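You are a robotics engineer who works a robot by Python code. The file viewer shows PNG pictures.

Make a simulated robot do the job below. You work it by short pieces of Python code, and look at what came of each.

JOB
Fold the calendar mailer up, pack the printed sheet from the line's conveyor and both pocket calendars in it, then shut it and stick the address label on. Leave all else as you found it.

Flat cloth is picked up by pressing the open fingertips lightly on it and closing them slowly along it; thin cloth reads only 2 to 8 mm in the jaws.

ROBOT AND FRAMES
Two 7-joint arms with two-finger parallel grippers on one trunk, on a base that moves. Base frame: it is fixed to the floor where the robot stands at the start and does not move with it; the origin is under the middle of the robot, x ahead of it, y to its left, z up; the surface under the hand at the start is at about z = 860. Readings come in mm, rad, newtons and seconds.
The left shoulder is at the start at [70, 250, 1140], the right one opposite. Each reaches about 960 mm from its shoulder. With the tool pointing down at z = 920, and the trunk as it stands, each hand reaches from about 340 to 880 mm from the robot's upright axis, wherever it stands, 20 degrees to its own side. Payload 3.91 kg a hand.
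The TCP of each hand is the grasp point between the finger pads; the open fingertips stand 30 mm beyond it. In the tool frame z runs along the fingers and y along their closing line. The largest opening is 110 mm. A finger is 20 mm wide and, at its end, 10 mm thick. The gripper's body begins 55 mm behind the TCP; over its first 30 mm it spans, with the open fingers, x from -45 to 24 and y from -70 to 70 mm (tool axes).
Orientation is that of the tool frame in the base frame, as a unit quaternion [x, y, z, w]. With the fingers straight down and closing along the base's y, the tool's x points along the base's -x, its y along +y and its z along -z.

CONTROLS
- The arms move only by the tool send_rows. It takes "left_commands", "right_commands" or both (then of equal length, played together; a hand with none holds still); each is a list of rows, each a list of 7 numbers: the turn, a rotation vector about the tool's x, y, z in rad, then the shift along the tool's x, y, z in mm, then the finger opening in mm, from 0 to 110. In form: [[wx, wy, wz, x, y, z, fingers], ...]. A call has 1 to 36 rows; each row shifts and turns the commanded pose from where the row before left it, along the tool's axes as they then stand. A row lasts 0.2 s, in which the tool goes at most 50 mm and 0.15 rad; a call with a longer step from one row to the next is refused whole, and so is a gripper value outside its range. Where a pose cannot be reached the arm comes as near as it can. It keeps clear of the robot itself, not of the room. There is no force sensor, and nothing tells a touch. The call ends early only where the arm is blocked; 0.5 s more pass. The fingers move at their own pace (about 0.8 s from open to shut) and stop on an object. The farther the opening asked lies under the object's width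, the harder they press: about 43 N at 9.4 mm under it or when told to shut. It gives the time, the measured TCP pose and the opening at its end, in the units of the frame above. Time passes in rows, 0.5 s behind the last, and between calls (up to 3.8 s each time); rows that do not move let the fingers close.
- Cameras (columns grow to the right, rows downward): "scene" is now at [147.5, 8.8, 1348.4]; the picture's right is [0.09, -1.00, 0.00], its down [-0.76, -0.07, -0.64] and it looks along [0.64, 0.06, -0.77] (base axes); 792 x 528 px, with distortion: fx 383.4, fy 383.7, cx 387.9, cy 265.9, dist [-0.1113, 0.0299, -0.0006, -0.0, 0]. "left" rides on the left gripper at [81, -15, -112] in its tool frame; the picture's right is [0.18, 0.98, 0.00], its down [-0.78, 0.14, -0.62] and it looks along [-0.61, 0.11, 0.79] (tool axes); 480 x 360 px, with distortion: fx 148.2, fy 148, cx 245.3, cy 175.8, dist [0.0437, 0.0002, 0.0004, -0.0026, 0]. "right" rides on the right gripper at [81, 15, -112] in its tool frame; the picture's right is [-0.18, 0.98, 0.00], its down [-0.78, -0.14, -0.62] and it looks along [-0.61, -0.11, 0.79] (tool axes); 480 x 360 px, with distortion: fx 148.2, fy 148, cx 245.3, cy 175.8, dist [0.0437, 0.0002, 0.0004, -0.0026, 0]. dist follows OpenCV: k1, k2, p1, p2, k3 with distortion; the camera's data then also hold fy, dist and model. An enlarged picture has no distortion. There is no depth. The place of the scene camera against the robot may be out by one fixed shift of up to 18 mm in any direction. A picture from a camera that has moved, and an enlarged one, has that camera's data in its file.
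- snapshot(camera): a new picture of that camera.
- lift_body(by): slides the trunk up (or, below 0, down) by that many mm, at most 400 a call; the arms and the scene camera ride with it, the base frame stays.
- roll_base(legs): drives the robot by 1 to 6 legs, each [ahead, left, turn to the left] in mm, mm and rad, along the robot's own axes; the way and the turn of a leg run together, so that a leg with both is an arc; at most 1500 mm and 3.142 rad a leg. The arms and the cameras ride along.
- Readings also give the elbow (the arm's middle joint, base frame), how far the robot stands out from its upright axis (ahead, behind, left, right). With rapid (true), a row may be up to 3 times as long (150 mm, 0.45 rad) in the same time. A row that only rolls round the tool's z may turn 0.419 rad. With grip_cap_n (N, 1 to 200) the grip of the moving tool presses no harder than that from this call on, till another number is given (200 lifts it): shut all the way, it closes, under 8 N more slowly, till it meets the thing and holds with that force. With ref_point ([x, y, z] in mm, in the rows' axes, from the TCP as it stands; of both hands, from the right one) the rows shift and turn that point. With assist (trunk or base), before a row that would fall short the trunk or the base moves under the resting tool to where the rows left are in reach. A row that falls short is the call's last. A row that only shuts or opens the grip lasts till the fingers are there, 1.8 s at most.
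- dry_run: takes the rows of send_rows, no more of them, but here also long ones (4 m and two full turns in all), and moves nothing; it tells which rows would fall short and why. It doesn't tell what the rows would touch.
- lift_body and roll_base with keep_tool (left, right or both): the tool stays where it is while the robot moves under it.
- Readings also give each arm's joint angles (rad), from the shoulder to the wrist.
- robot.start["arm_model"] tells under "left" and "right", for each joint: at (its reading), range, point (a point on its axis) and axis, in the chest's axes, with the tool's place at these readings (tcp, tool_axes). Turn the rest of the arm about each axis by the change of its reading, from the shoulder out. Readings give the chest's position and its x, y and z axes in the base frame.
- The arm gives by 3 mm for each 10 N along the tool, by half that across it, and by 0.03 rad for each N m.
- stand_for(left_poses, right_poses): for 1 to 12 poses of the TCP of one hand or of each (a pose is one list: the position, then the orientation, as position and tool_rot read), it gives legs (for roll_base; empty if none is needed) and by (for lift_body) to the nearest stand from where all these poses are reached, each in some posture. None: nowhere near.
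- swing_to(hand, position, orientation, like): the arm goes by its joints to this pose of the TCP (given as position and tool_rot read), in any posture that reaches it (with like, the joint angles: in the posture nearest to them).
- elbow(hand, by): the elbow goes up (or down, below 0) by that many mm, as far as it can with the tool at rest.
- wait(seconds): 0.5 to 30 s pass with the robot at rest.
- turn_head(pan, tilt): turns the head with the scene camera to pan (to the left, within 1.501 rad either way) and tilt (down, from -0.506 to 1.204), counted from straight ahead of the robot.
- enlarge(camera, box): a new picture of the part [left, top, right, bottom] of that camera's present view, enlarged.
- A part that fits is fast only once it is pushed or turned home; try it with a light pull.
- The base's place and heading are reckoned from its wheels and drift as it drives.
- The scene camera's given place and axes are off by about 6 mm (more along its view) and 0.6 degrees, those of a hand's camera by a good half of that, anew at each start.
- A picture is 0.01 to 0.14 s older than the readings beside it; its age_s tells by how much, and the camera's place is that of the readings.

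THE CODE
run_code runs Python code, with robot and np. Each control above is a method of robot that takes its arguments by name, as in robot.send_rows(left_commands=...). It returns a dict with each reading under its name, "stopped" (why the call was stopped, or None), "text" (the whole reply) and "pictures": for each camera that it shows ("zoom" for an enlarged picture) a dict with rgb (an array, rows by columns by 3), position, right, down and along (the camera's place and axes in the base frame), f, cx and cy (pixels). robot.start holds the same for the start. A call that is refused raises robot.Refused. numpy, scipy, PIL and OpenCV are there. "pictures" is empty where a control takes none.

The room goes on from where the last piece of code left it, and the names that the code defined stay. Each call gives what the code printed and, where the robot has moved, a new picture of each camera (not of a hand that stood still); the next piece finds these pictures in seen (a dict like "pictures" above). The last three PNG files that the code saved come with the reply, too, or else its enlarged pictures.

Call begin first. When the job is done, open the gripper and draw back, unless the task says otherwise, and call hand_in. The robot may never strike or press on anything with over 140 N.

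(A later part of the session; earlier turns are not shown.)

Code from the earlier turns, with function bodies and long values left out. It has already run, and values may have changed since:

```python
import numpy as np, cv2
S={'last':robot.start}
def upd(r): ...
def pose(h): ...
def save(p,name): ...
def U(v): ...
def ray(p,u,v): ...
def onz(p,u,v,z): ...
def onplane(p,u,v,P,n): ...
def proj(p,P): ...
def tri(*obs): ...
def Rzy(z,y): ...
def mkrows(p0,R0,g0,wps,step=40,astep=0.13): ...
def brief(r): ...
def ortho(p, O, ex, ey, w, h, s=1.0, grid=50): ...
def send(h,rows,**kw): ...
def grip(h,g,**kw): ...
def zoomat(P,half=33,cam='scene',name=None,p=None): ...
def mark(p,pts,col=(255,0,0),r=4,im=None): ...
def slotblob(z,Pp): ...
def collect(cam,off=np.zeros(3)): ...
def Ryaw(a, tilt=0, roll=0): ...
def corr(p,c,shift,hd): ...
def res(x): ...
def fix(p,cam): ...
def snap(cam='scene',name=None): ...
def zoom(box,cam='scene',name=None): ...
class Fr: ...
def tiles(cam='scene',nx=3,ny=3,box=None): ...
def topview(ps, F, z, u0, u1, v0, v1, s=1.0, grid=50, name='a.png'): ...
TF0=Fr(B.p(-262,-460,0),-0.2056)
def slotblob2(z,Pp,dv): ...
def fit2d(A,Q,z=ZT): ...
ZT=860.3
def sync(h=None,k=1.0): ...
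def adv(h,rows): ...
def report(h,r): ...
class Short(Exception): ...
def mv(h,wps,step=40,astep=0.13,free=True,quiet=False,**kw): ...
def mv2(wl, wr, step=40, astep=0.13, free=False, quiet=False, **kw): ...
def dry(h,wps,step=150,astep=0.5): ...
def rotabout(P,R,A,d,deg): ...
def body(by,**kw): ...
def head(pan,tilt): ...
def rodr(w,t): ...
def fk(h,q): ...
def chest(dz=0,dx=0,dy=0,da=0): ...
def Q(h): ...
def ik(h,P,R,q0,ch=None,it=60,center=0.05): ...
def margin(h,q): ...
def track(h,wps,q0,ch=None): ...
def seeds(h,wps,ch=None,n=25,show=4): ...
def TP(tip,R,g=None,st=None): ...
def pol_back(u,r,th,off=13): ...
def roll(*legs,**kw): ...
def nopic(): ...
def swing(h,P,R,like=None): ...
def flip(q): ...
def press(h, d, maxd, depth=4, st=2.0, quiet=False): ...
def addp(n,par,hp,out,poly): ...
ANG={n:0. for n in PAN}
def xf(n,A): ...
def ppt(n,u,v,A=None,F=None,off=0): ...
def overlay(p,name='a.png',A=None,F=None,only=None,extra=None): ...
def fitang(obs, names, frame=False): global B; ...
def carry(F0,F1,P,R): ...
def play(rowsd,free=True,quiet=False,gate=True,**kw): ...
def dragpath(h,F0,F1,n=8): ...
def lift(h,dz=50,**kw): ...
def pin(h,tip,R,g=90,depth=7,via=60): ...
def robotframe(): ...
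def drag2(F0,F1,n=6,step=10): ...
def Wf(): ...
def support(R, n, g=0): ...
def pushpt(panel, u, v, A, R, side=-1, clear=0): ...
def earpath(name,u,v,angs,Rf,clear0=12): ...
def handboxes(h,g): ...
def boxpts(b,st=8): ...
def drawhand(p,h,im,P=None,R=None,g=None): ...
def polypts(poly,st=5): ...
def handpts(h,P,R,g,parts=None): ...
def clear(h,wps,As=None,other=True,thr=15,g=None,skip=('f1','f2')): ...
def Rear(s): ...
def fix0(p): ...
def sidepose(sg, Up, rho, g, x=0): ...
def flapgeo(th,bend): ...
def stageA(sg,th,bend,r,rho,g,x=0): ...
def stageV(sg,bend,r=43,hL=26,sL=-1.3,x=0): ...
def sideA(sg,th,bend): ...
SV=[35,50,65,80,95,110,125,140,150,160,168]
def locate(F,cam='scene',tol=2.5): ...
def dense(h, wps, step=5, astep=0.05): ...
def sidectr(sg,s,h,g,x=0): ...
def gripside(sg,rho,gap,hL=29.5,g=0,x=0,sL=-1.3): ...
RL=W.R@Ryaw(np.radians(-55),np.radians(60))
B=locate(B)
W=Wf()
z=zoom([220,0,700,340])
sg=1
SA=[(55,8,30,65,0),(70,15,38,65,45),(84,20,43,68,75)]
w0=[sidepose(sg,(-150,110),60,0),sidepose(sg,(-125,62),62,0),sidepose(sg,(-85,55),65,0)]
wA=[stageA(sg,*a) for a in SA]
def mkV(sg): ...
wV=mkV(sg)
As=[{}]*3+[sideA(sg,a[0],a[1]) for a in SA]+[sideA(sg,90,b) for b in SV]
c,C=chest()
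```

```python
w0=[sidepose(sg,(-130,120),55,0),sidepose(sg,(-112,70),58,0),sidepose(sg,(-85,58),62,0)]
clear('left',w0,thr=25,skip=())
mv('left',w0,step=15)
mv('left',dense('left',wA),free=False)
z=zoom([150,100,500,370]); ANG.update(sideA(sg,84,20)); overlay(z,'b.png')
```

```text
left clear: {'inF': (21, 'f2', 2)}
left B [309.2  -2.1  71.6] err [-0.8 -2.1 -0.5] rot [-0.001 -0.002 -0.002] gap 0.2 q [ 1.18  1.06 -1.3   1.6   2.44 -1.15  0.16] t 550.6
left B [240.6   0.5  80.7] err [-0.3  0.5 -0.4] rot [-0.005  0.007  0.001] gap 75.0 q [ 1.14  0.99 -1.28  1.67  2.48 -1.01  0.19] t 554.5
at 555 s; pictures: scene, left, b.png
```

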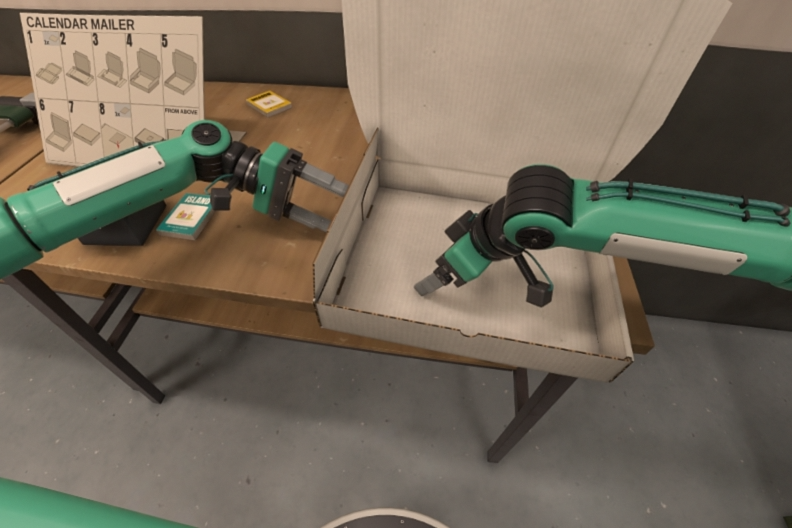

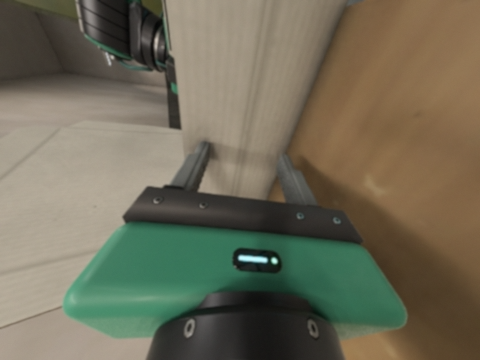

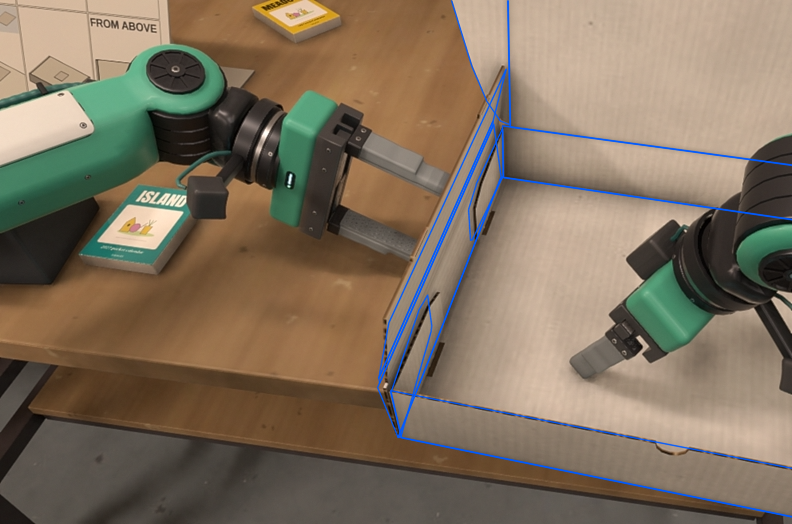

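```python
zoomat(W.p(-60,190,30),40,name='c.png')
mv('left',dense('left',wV[:5]),free=False)
z=zoom([220,130,480,370]); ANG.update(sideA(sg,90,95)); overlay(z,'a.png',only=['outF','inF','floor'])
mv('left',dense('left',wV[5:7]),free=False)
z=zoom([220,130,480,370]); ANG.update(sideA(sg,90,125)); overlay(z,'b.png',only=['outF','inF','floor'])
```

```text
left B [195.5   0.6  70.7] err [1.5 0.6 2.3] rot [-0.003  0.015  0.005] gap 67.6 q [ 1.46  0.87 -1.55  1.77  2.02 -1.02  0.67] t 558.5
left B [188.2   1.9  61.7] err [-0.2  1.9  3.2] rot [-0.005  0.006  0.002] gap 52.1 q [ 1.61  0.78 -1.68  1.78  1.84 -1.14  0.88] t 559.9
at 560 s; pictures: scene, left, c.png, a.png, b.png
```

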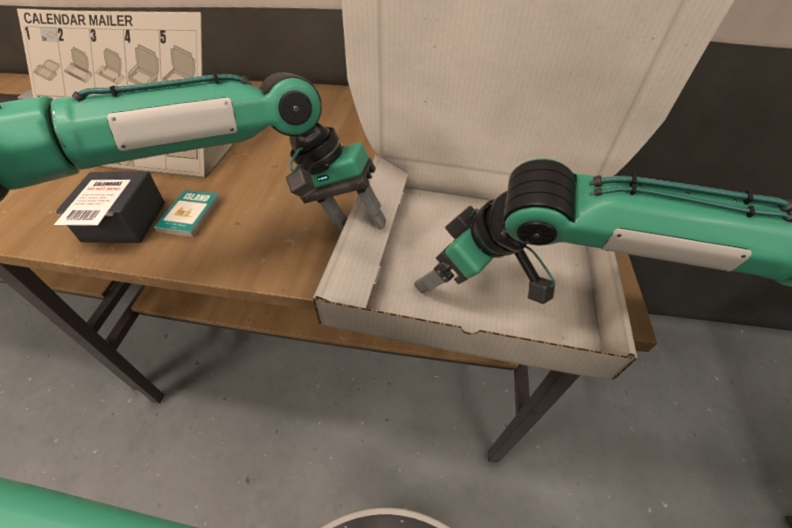

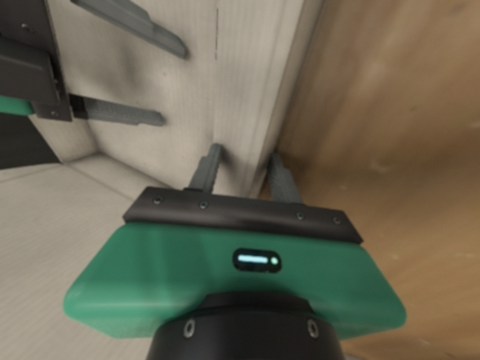

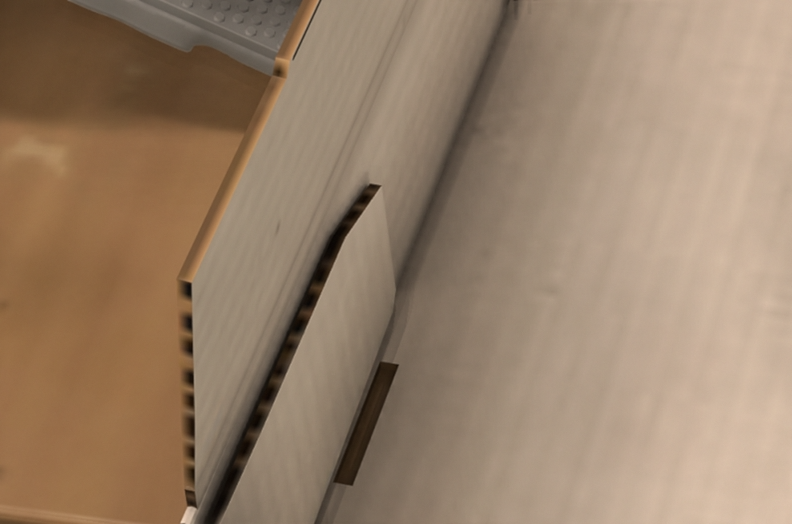

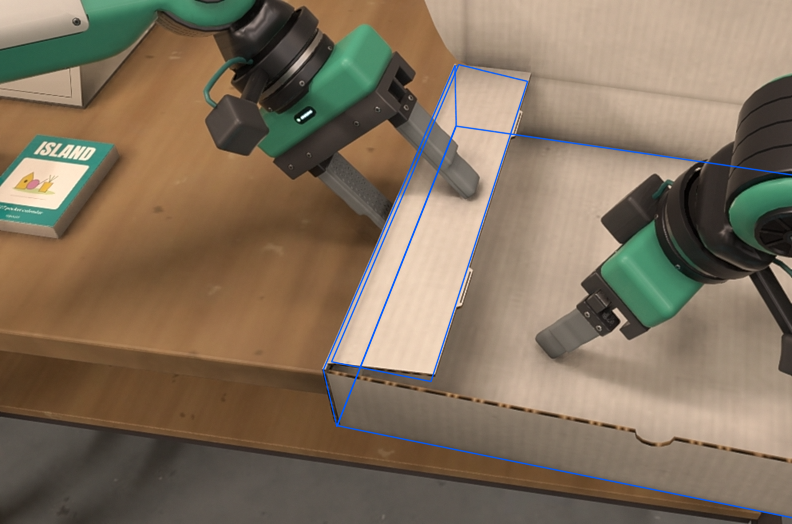

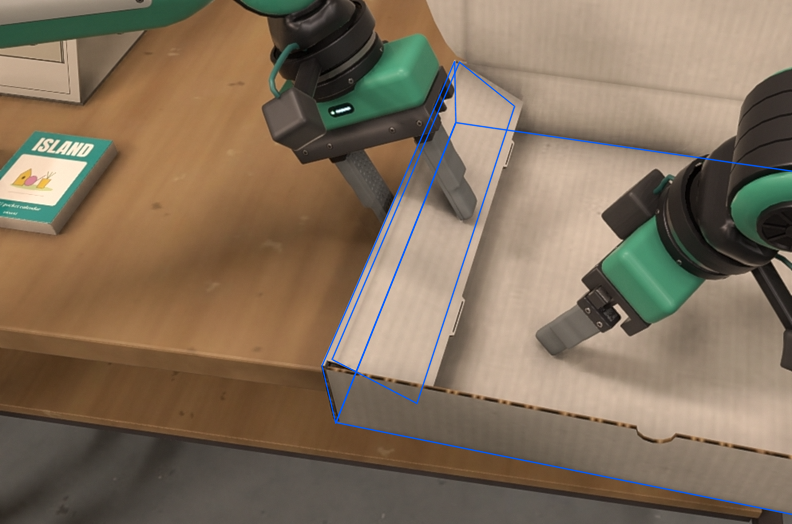

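```python
mv('left',dense('left',wV[7:9]),free=False)
mv('left',dense('left',[sidepose(sg,(25,21),3,26)],step=2),free=False)
def squeeze(h,sg,rhos,hL,g=None):
    for rho in rhos:
        gap=S['last'][h+'_finger_gap']
        mv(h,[gripside(sg,rho,gap,hL=hL,g=0 if g is None else g)]*2,free=False)
mv('left',[gripside(sg,2,24,hL=21,g=17)]*2,free=False)
z=zoom([260,150,460,350]); ANG.update(sideA(sg,90,160)); overlay(z,'b.png',only=['outF','inF','floor'])
```

```text
left B [187.4  -0.4  53. ] err [-0.4 -0.4  1.8] rot [-0.001  0.01   0.002] gap 37.2 q [ 1.68  0.67 -1.76  1.78  1.72 -1.29  1.01] t 561.6
left B [187.9  -0.9  52.8] err [-0.2 -0.9  2.5] rot [-0.001  0.002  0.007] gap 27.0 q [ 1.71  0.62 -1.79  1.77  1.68 -1.36  1.06] t 562.6
left B [188.9  -0.3  52.1] err [ 1.1 -0.3  0.7] rot [0.002 0.008 0.005] gap 23.9 q [ 1.71  0.62 -1.8   1.77  1.68 -1.37  1.06] t 563.1
at 563 s; pictures: scene, left, b.png
```

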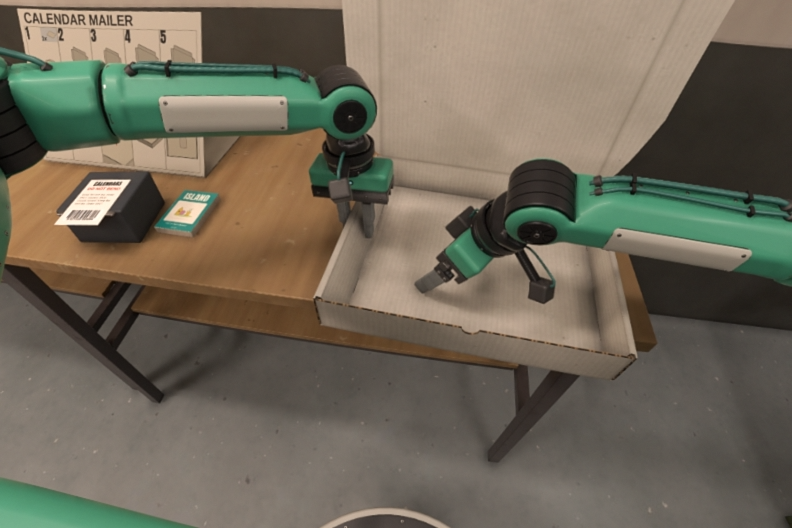

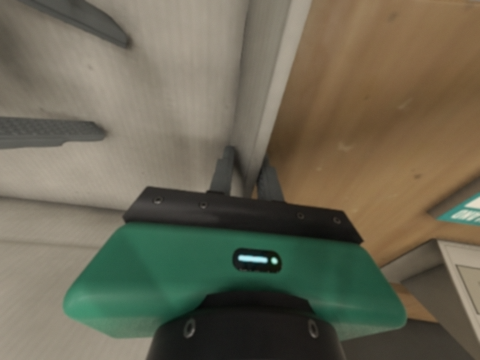

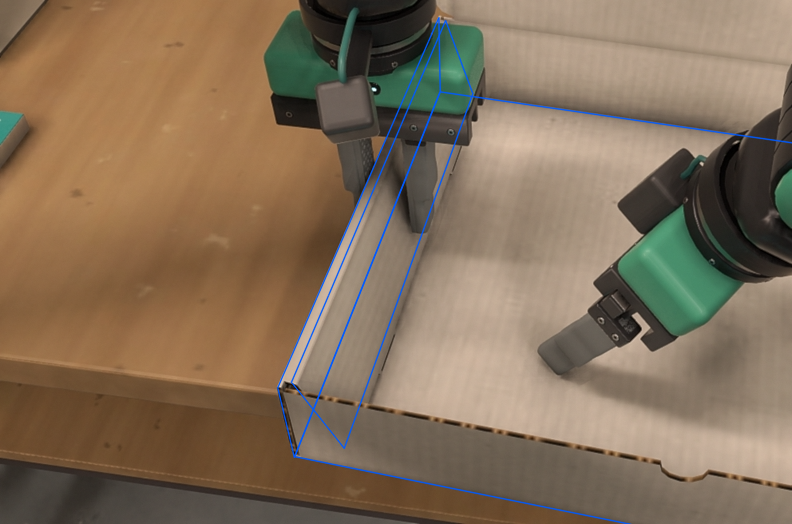

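```python
squeeze('left',sg,(2,5,8,10,6,2,-1,2,5,2,-2),22)
z=zoom([260,150,460,350]); ANG.update(sideA(sg,90,180)); overlay(z,'b.png',only=['outF','inF','floor'])
```

```text
left B [188.9  -0.3  52.1] err [ 1.1 -0.3 -0.3] rot [0.    0.008 0.005] gap 23.4 q [ 1.71  0.62 -1.8   1.77  1.67 -1.37  1.06] t 563.6
left B [192.8  -0.1  51.5] err [ 3.1 -0.1 -1.5] rot [-0.001 -0.009  0.005] gap 22.1 q [ 1.71  0.64 -1.8   1.77  1.69 -1.34  1.04] t 564.1
left B [193.3  -0.2  52. ] err [ 1.4 -0.2 -1.4] rot [ 0.    -0.01   0.003] gap 21.7 q [ 1.7   0.66 -1.78  1.78  1.71 -1.31  1.02] t 564.7
left B [195.   -0.1  53.8] err [ 1.8 -0.1  0.2] rot [ 0.001 -0.011  0.   ] gap 21.3 q [ 1.69  0.68 -1.77  1.78  1.72 -1.29  1.  ] t 565.5
left B [193.    0.2  54.6] err [1.8 0.2 1.5] rot [-0.     0.014  0.001] gap 21.2 q [ 1.7   0.66 -1.78  1.77  1.7  -1.32  1.02] t 566.1
left B [190.4  -0.1  54.6] err [ 1.2 -0.1  2.2] rot [-0.002  0.011  0.001] gap 21.2 q [ 1.72  0.62 -1.8   1.77  1.68 -1.37  1.05] t 566.7
left B [189.5   0.3  53.4] err [1.9 0.3 1.6] rot [-0.004  0.031  0.001] gap 20.9 q [ 1.72  0.61 -1.81  1.76  1.67 -1.39  1.07] t 567.1
left B [192.5   0.1  54. ] err [3.2 0.1 1.6] rot [-0.001  0.001  0.003] gap 18.9 q [ 1.72  0.62 -1.8   1.77  1.67 -1.38  1.06] t 568.0
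left B [194.8   1.   55.9] err [2.9 1.  3.1] rot [-0.001 -0.007  0.003] gap 15.5 q [ 1.7   0.65 -1.79  1.77  1.69 -1.34  1.03] t 569.0
left B [193.7  -1.1  54.6] err [ 1.7 -1.1  2.3] rot [-0.001  0.013  0.005] gap 15.5 q [ 1.71  0.63 -1.8   1.77  1.68 -1.36  1.05] t 569.5
left B [192.2   0.   54.8] err [2.3 0.  3.1] rot [-0.002  0.033  0.001] gap 15.6 q [ 1.72  0.6  -1.81  1.76  1.66 -1.4   1.07] t 570.2
at 570 s; pictures: scene, left, b.png
```

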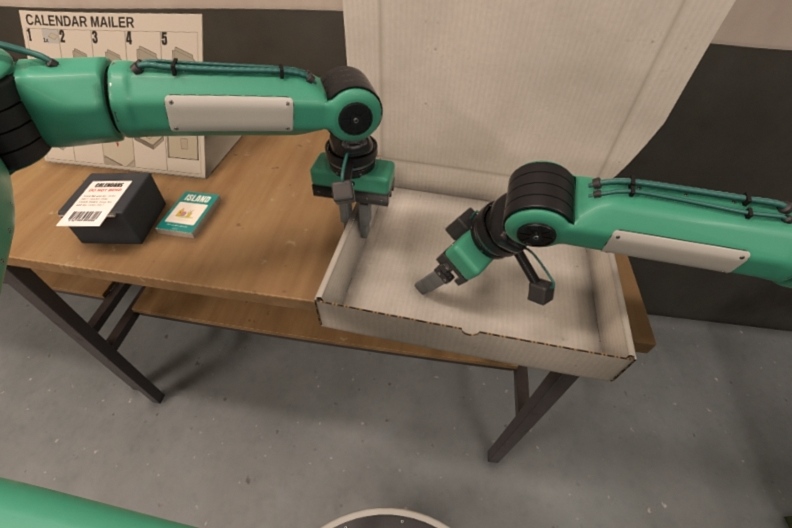

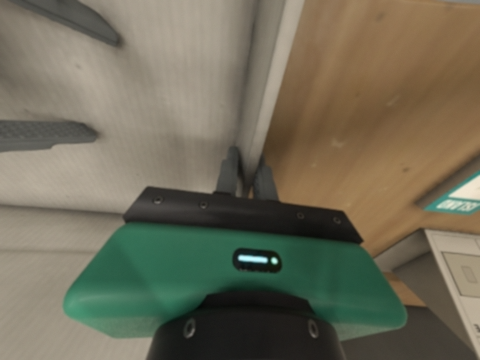

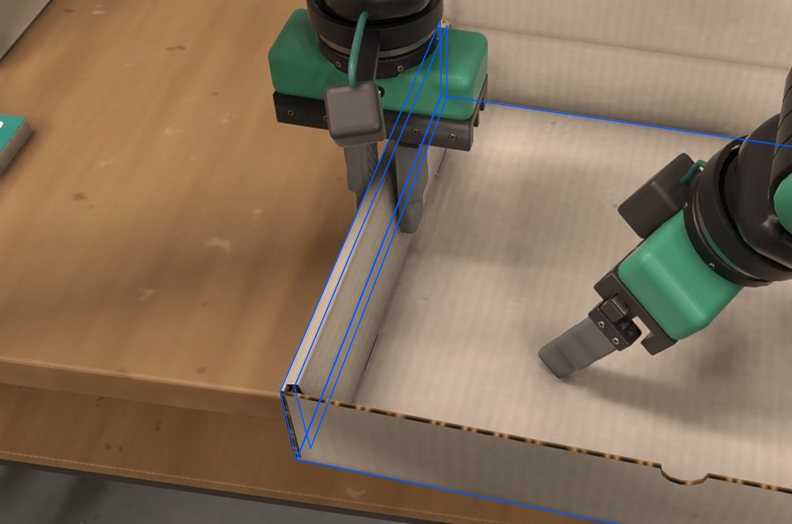

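```python
def squeeze(h,sg,rhos,hL,sL=-1.3):
    for rho in rhos:
        gap=S['last'][h+'_finger_gap']
        mv(h,[gripside(sg,rho,gap,hL=hL,sL=sL)]*2,free=False)
        if S['last'][h+'_finger_gap']<9.3: break
squeeze('left',sg,(-3,1,4,0,-3,1,3,0,-3,1,2),25,-3.3)
z=zoomat(W.p(-100,190,25),30,name='b.png')
```

```text
left B [192.1   0.   54.8] err [0.8 0.  0.3] rot [-0.003  0.044  0.001] gap 15.6 q [ 1.72  0.6  -1.81  1.76  1.66 -1.4   1.07] t 570.9
left B [193.5  -1.   55.7] err [ 0.1 -1.   0.5] rot [ 0.     0.009 -0.001] gap 12.7 q [ 1.71  0.62 -1.8   1.77  1.67 -1.38  1.06] t 571.9
left B [197.1  -0.6  54.2] err [ 0.6 -0.6 -1.2] rot [ 0.    -0.013  0.001] gap 10.5 q [ 1.7   0.64 -1.79  1.77  1.67 -1.36  1.04] t 572.9
left B [194.7  -0.3  54.1] err [-0.8 -0.3 -0.9] rot [-0.     0.016  0.001] gap 10.6 q [ 1.73  0.62 -1.82  1.77  1.67 -1.38  1.06] t 573.7
left B [193.5   0.4  55.5] err [-0.4  0.4  0.9] rot [-0.003  0.042  0.001] gap 10.4 q [ 1.74  0.61 -1.82  1.77  1.66 -1.4   1.07] t 574.1
left B [195.3   0.3  54. ] err [-0.8  0.3 -1.1] rot [ 0.001 -0.011 -0.001] gap 8.9 q [ 1.73  0.62 -1.82  1.77  1.67 -1.39  1.06] t 574.6
at 575 s; pictures: scene, left, b.png
```

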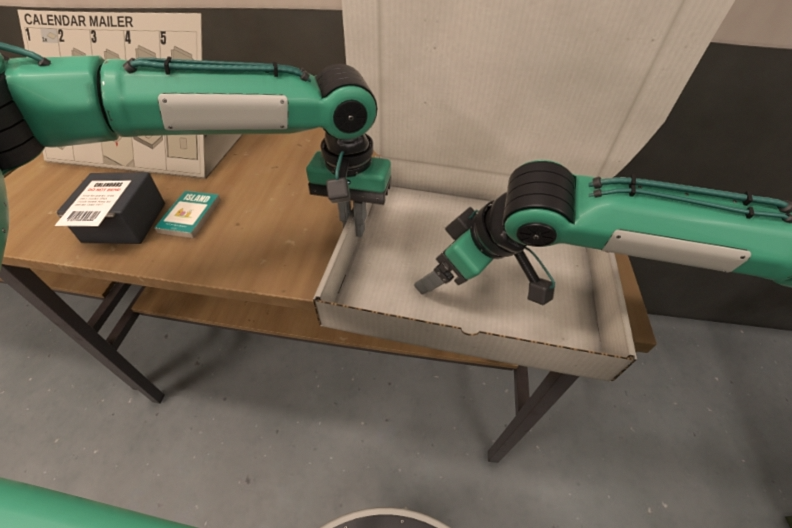

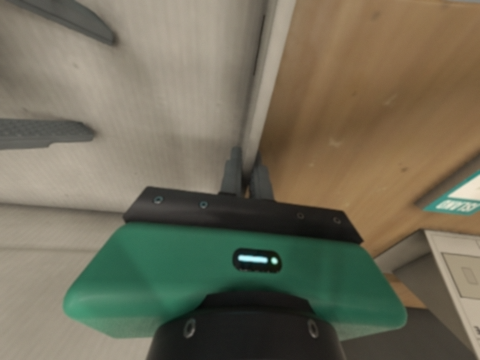

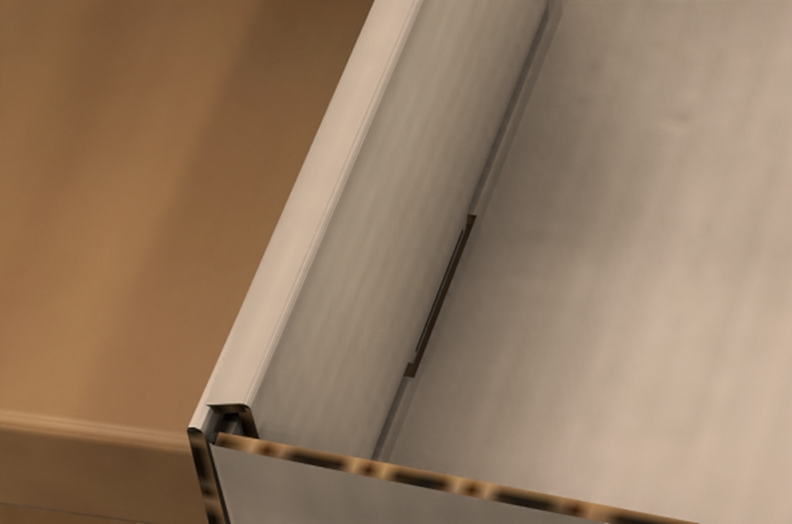

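```python
upd(robot.wait(seconds=4))
mv('left',[gripside(sg,0,8.9,hL=24,sL=-2.8)]*3,free=False,grip_cap_n=18)
for hL in (20,16,12,9,7):
    mv('left',[gripside(sg,0,8.9,hL=hL,sL=-2.8)],free=False,step=2)
    if W.inv(pose('left')[0])[2]<51.5: break
z=zoomat(W.p(-100,190,25),30,name='a.png')
upd(robot.wait(seconds=4))
hz=W.inv(pose('left')[0])[2]-30
mv('left',[gripside(sg,0,8.9,hL=hz-2,sL=-2.8)],free=False,step=3)
for g_ in (13,17,24,40):
    mv('left',[(None,None,g_)]*2,free=False,grip_cap_n=200,quiet=True)
lift('left',90,quiet=True)
z=zoomat(W.p(-100,190,25),30,name='b.png')
z=zoomat(W.p(100,190,25),30,name='c.png')
```

```text
left B [195.1   0.3  54. ] err [-0.6  0.3  0. ] rot [ 0.    -0.     0.001] gap 8.9 q [ 1.73  0.61 -1.82  1.77  1.66 -1.4   1.06] t 579.3
left B [195.1   0.3  54. ] err [-0.6  0.3  4. ] rot [0.    0.    0.001] gap 8.9 q [ 1.73  0.61 -1.82  1.76  1.66 -1.4   1.06] t 579.9
left B [194.9   0.3  54. ] err [-0.8  0.3  8. ] rot [ 0.    -0.002  0.001] gap 8.9 q [ 1.73  0.61 -1.82  1.76  1.66 -1.4   1.06] t 580.5
left B [195.9   0.3  52.4] err [ 0.1  0.3 10.4] rot [-0.008 -0.003  0.001] gap 9.2 q [ 1.72  0.61 -1.82  1.76  1.66 -1.39  1.06] t 581.4
left B [195.5   0.4  51. ] err [-0.2  0.4 12. ] rot [-0.01  -0.003  0.001] gap 9.8 q [ 1.72  0.61 -1.82  1.76  1.65 -1.39  1.06] t 582.2
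left B [194.5  -0.1  49.8] err [-1.2 -0.1  2. ] rot [-0.01  -0.001  0.001] gap 9.1 q [ 1.72  0.61 -1.82  1.77  1.65 -1.39  1.07] t 586.9
at 591 s; pictures: scene, left, a.png, b.png, c.png
```

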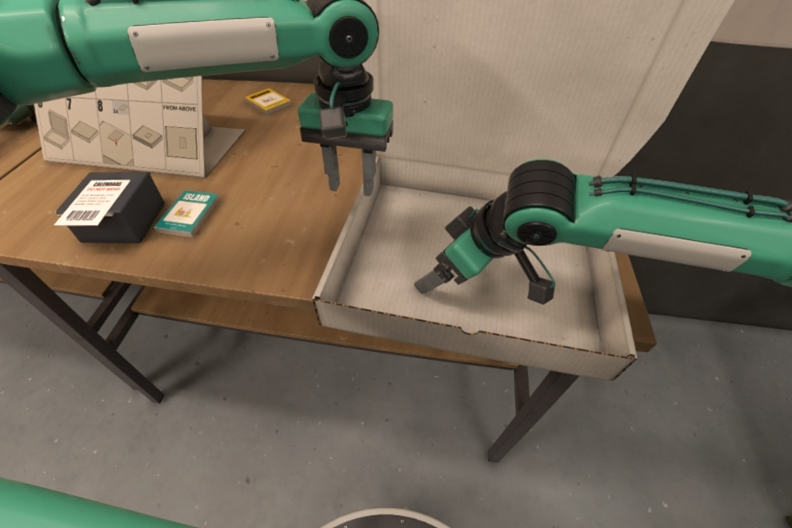

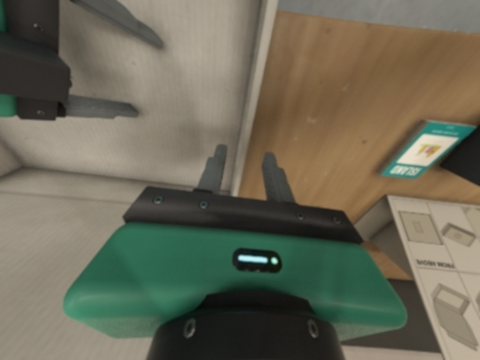

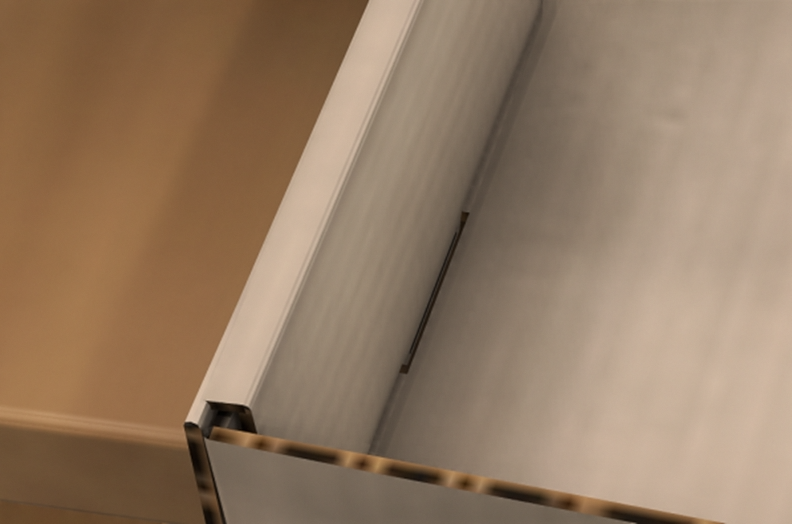

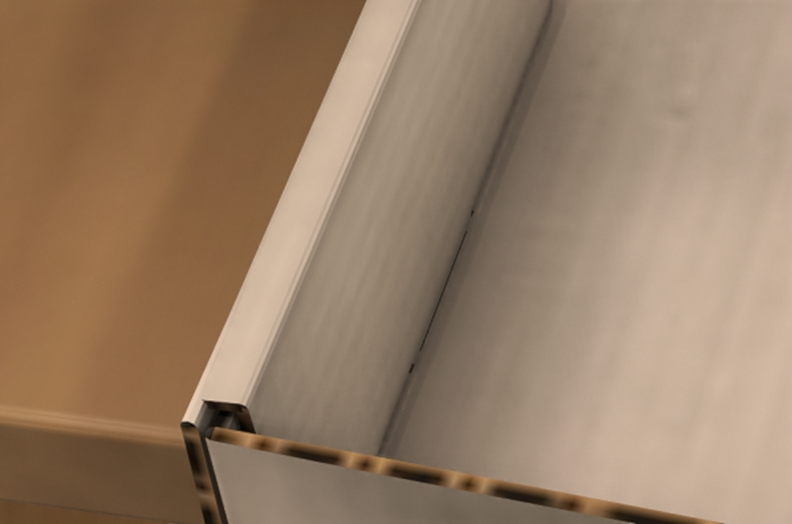

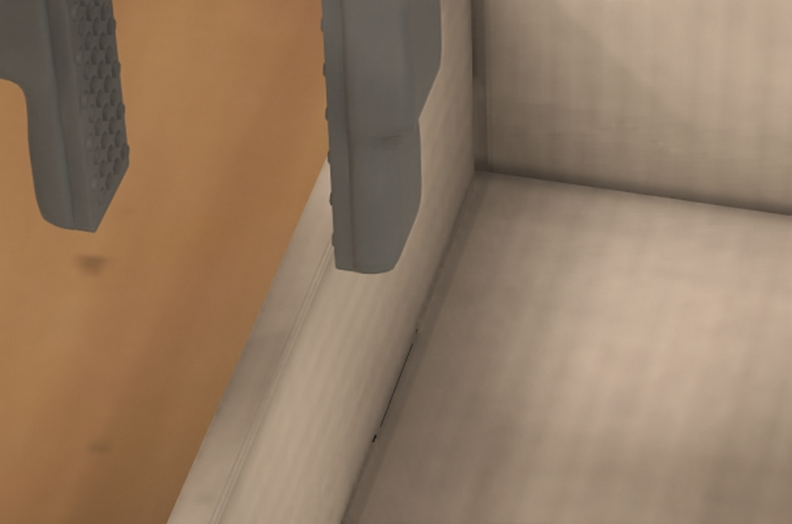

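```python
ANG.update(sideA(1,90,180))
mv('left',[TP(W.p(-60,300,190),W.R@Ryaw(-0.6,0.5),40)],quiet=True)
zoomat(W.p(-88,191,3),30,'right',name='a.png')
zoomat(W.p(88,191,3),30,'right',name='b.png')
z=zoom([260,130,680,410]); overlay(z,'c.png',only=['front','back','outF','inF','outN','inN','floor'])
```

```text
at 593 s; pictures: scene, left, a.png, b.png, c.png
```

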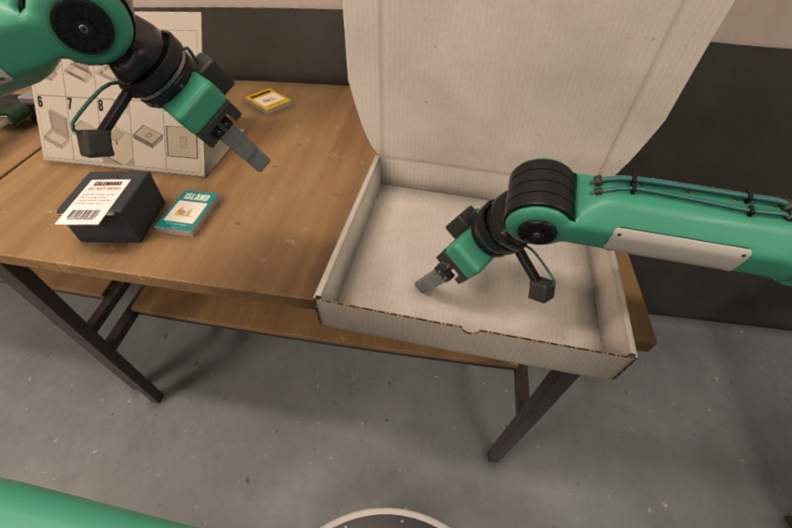

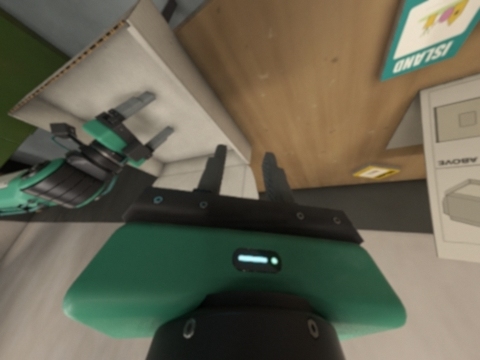

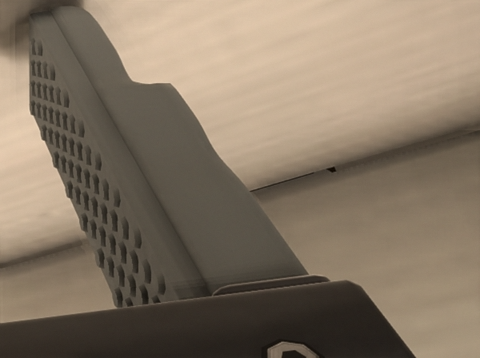

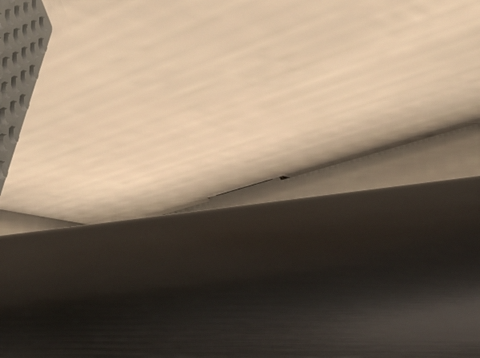

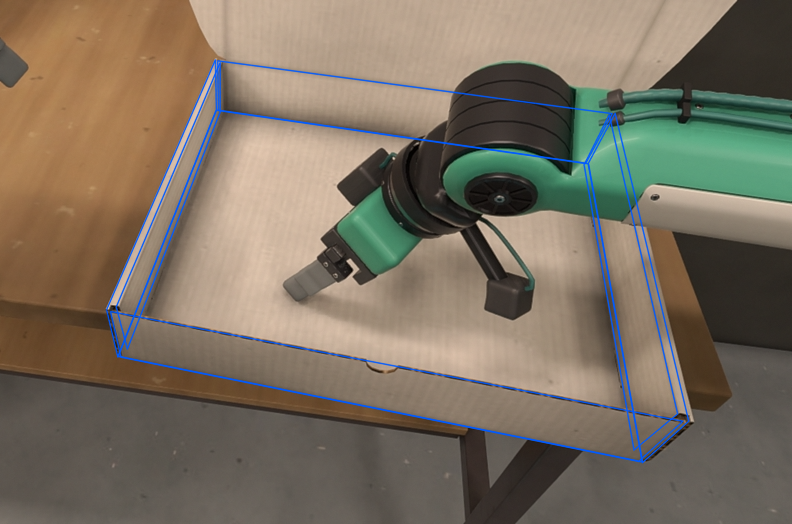

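```python
B1=Fr(TF0.p(205,275,0),B.a,ZT)
mv('right',dragpath('right',B,B1,2),step=8,free=False)
B=B1; W=Wf()
lift('right',150,quiet=True)
RB=robotframe()
mv2([TP(RB.p(430,260,280),RB.R@Ryaw(-0.3,0.2),80)],[TP(RB.p(430,-300,280),RB.R@Ryaw(0.3,0.2),80)],step=30,free=True)
head(0,0.75)
z=zoom([220,40,680,420]); overlay(z); save(z,'b.png')
print(S['last']['stands out'])
```

```text
right B [ 56.1 -44.8  33.3] err [0.  3.3 8.4] rot [-0.002 -0.004  0.002] gap 90.0 q [ 1.48  0.49 -1.61  1.73  1.35 -1.02  0.27] t 595.6
left B [283.1 256.6 308.8] err [-0.6  1.9 -0.6] rot [-0.001 -0.002  0.002] gap 80.4 q [ 2.18  1.08 -1.54  2.19  1.98 -1.72  0.86] t 601.1
right B [-279.6  216.1  308.4] err [-1.1 -0.3 -1. ] rot [-0.001  0.001  0.004] gap 80.2 q [ 2.01  1.18 -1.36  2.17  1.94 -1.82  0.77] t 601.1
[461.0, 290.0, 664.0, 687.0]
at 602 s; pictures: scene, right, left, a.png, b.png
```

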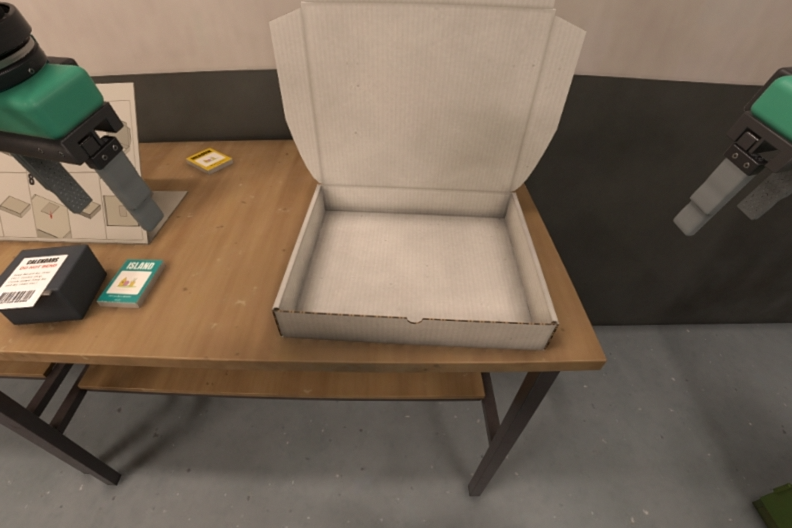

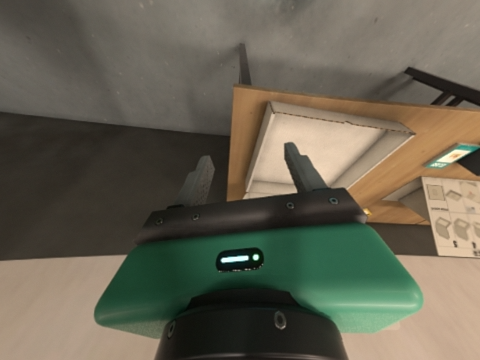

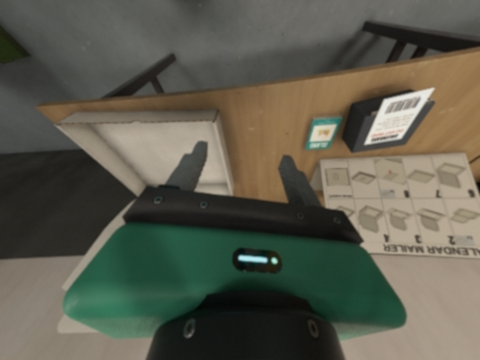

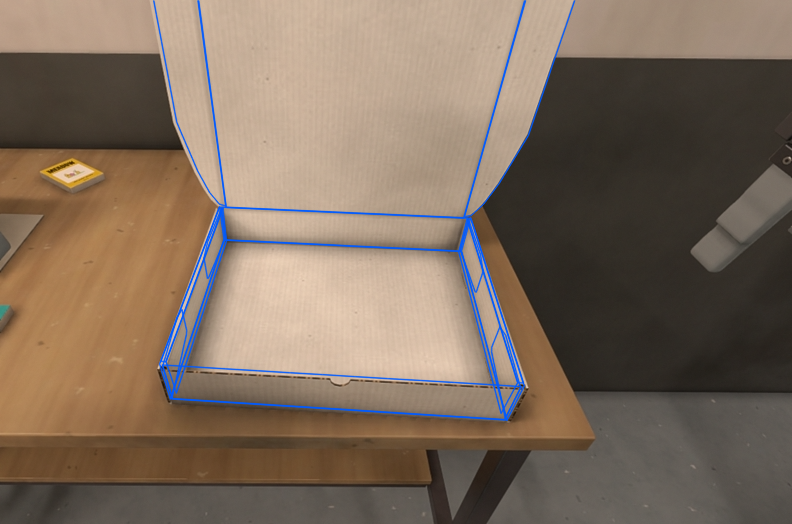

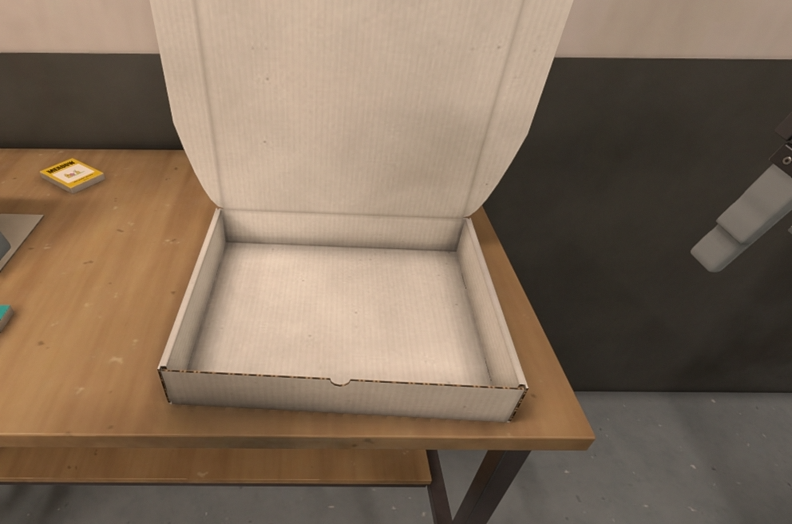

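```python
HOME=list(S['last']['robot x, y, heading']); print(HOME)
head(1.5,0.5); snap(name='a.png')
head(-1.5,0.45); snap(name='b.png')
```

```text
[-60.9, -120.5, -0.208]
at 607 s; pictures: scene, a.png, b.png
```

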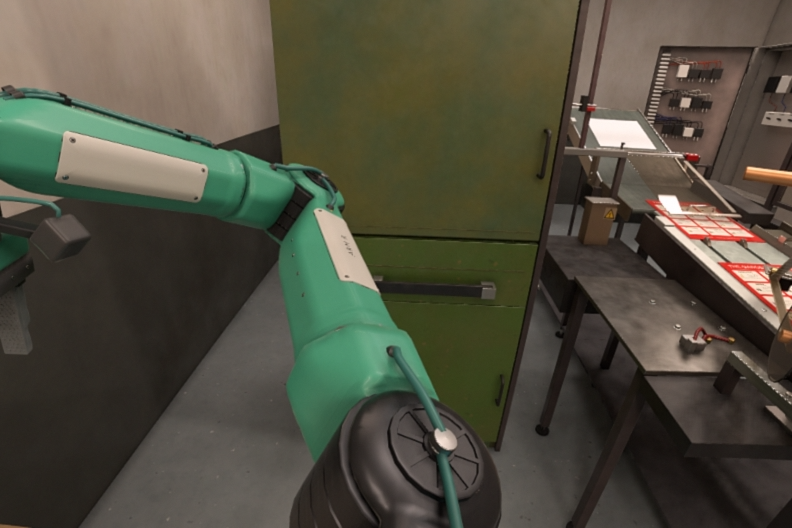

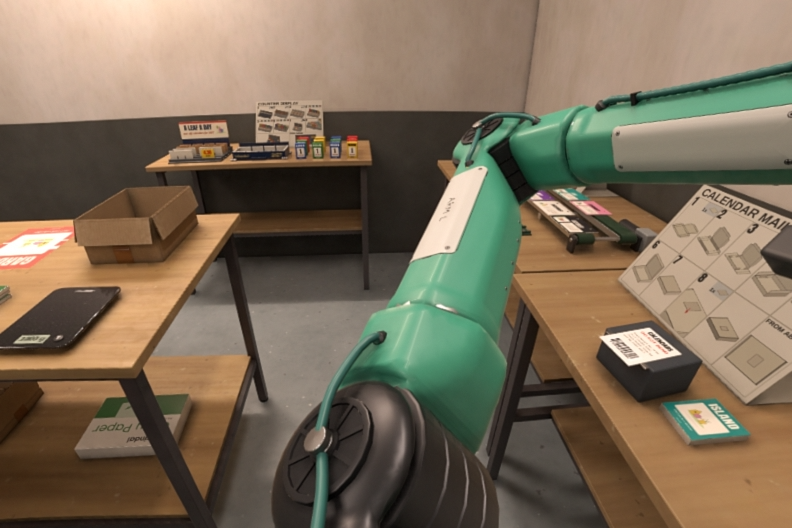

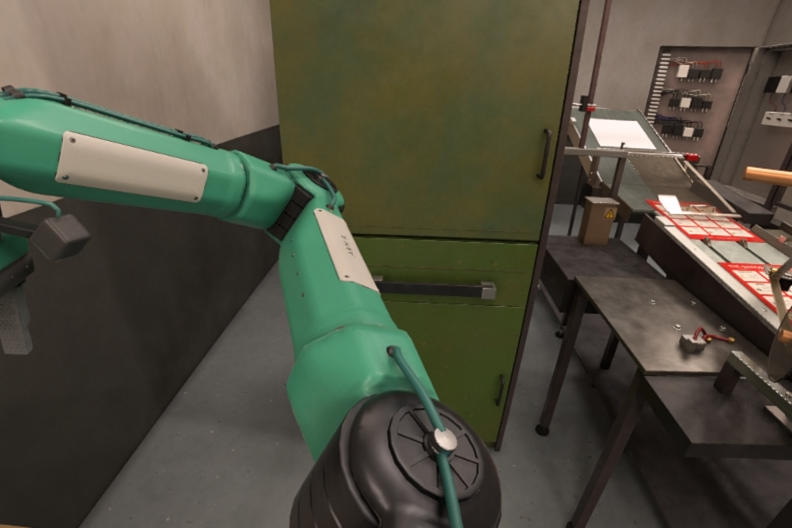

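```python
pr=snap(); RB=robotframe()
print('line legs',RB.inv(onz(pr,541,432,0)).round(0),RB.inv(onz(pr,497,447,0)).round(0))
head(1.5,0.5); pl=snap()
print('left table corner',RB.inv(onz(pl,137,368,860)).round(0),RB.inv(onz(pl,240,214,860)).round(0),RB.inv(onz(pl,263,400,0)).round(0))
head(0,0.5)
roll([0,0,-2.0])
snap(name='a.png')
head(-0.9,0.5); snap(name='b.png')
head(-1.5,0.5); snap(name='c.png')
head(-0.4,0.5)
```

```text
line legs [ -538. -1292.  -860.] [ -327. -1203.  -860.]
left table corner [-371.  656.   -0.] [-380. 1445.   -0.] [-412. 1347. -860.]
base [-63.4, -124.0, -2.276] None
at 622 s; pictures: scene, right, left, a.png, b.png, c.png
```

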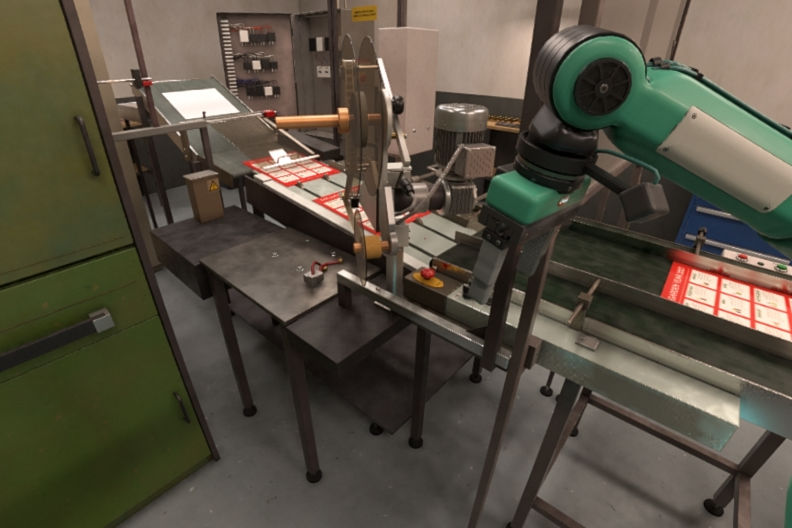

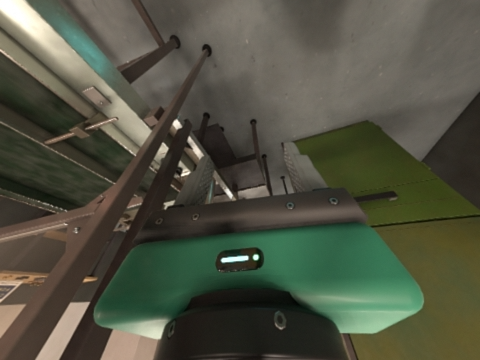

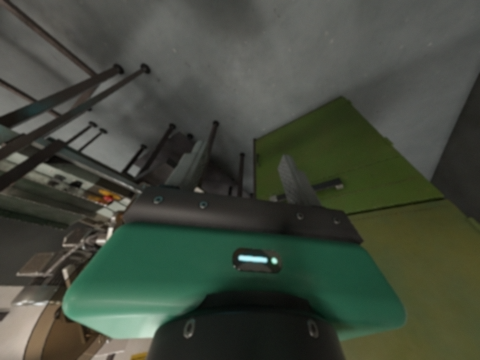

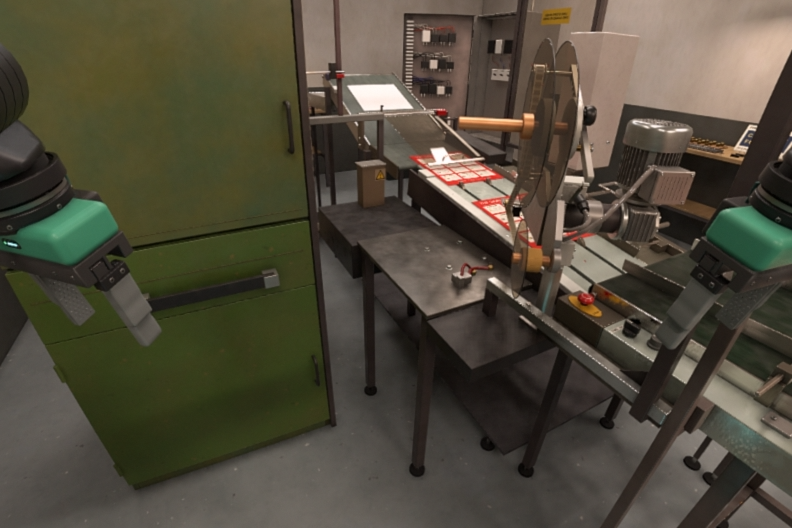

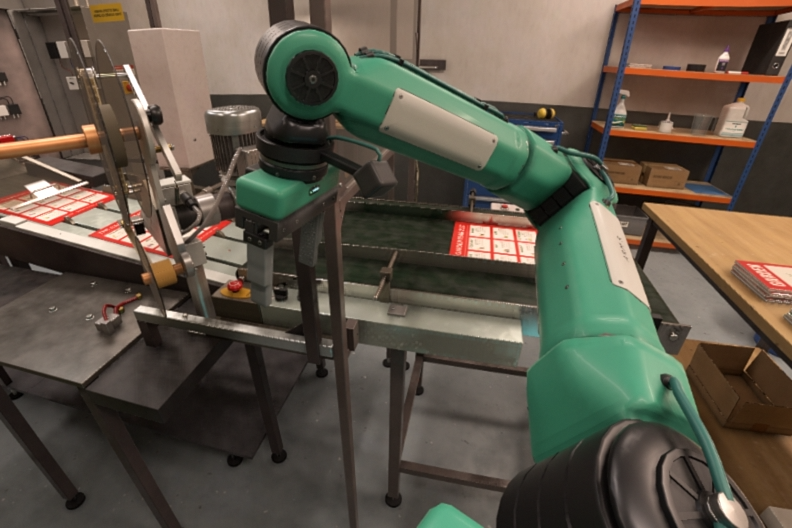

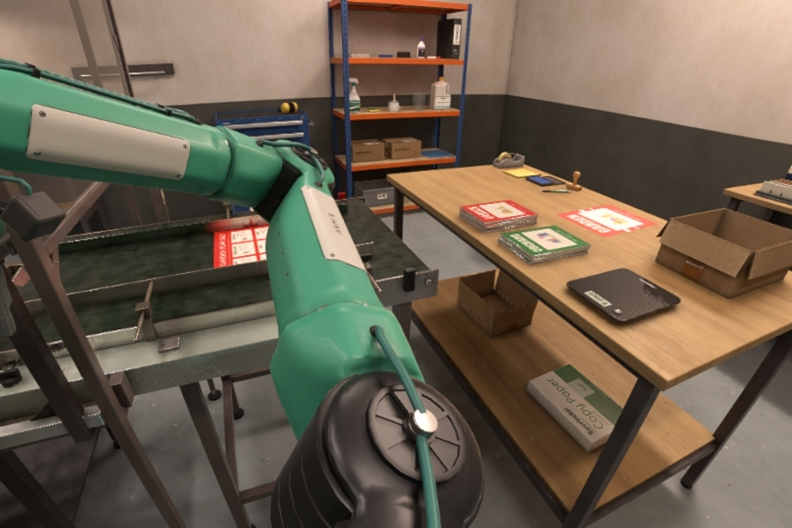

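```python
RB=robotframe(); print(RB, S['last']['stands out'], S['last']['right_elbow'], RB.inv(pose('right')[0]), RB.inv(S['last']['right_elbow']))
ps=snap(); pr=snap('right'); pl=snap('left')
f1=onz(pr,207,49,0); f2=onz(pr,175,41,0)
print('post foot',RB.inv(f1).round(0),RB.inv(onz(pl,145,68,0)).round(0),tri((pr,207,49),(pl,145,68)))
print('leg foot',RB.inv(f2).round(0),tri((pr,175,41),(pl,118,68)))
print('post pts', [RB.inv(onplane(ps,*a,f1,U([*(f1-ps['position'])[:2],0]))).round(0) for a in ((470,520),(530,300),(560,210))])
zoom([0,0,260,330],'right',name='a.png');
```

```text
Fr([ -63.4 -124.   860.3],-2.2760) [461.0, 290.0, 664.0, 688.0] [-672.7, 107.6, 1204.6] [ 419.735 -302.874  306.8  ] [ 218.583 -614.09   344.3  ]
post foot [ 550. -495. -860.] [ 548. -498. -860.] (array([-794.532, -221.388,    6.705]), [1.0, 1.0])
leg foot [ 541. -684. -860.] (array([-931.527,  -90.413,    3.759]), [3.2, 3.2])
post pts [array([ 572., -476., -637.]), array([ 566., -481.,  130.]), array([ 555., -491.,  301.])]
at 622 s; pictures: a.png
```

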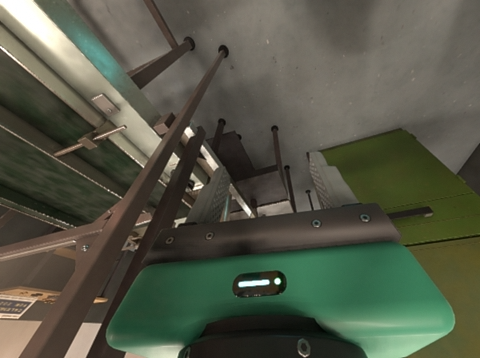

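```python
POST=np.array([-794.5,-221.4])
for h,s in (('right',-1),('left',1)):
    for tilt in (1.57,1.2):
        R=RB.R@Ryaw(-s*0.25,tilt); P=RB.p(560,s*190,170)
        q0=[0.2,0.3,-0.1,2.2,0.0,-0.7,1.5]
        q,e,pts=ik(h,P,R,q0); print(h,tilt,q.round(2),round(e,1),pts[3].round(0),pts[5].round(0))
print(Q('left'),Q('right'))
```

```text
right 1.57 [ 0.41  0.74 -0.55  2.37 -0.12 -0.93  0.9 ] 0.0 [ 202. -511. -271.] [ 378. -236.  -96.]
right 1.2 [ 0.7   0.8  -0.66  2.37  0.35 -1.3   0.83] 0.0 [ 262. -529. -209.] [ 391. -233.  -27.]
left 1.57 [ 0.4   0.74 -0.55  2.37 -0.11 -0.91  0.9 ] 0.0 [ 201.  513. -269.] [380. 238. -96.]
left 1.2 [ 0.69  0.81 -0.65  2.37  0.36 -1.28  0.83] 0.0 [ 261.  531. -207.] [392. 235. -27.]
[ 2.18   1.086 -1.545  2.194  1.986 -1.717  0.864] [ 2.011  1.176 -1.356  2.175  1.941 -1.824  0.768]
at 622 s; pictures: none, as the robot has not moved
```

```python
head(-1.0,0.55); m0=snap(name='a.png')
body(220)
head(-1.0,0.7); m1=snap(name='b.png')
head(-1.45,0.7); m2=snap(name='c.png')
head(-0.5,0.7); m3=snap()
```

```text
chest [-63.8, -122.0, 1346.0] None
at 631 s; pictures: scene, right, left, a.png, b.png, c.png
```

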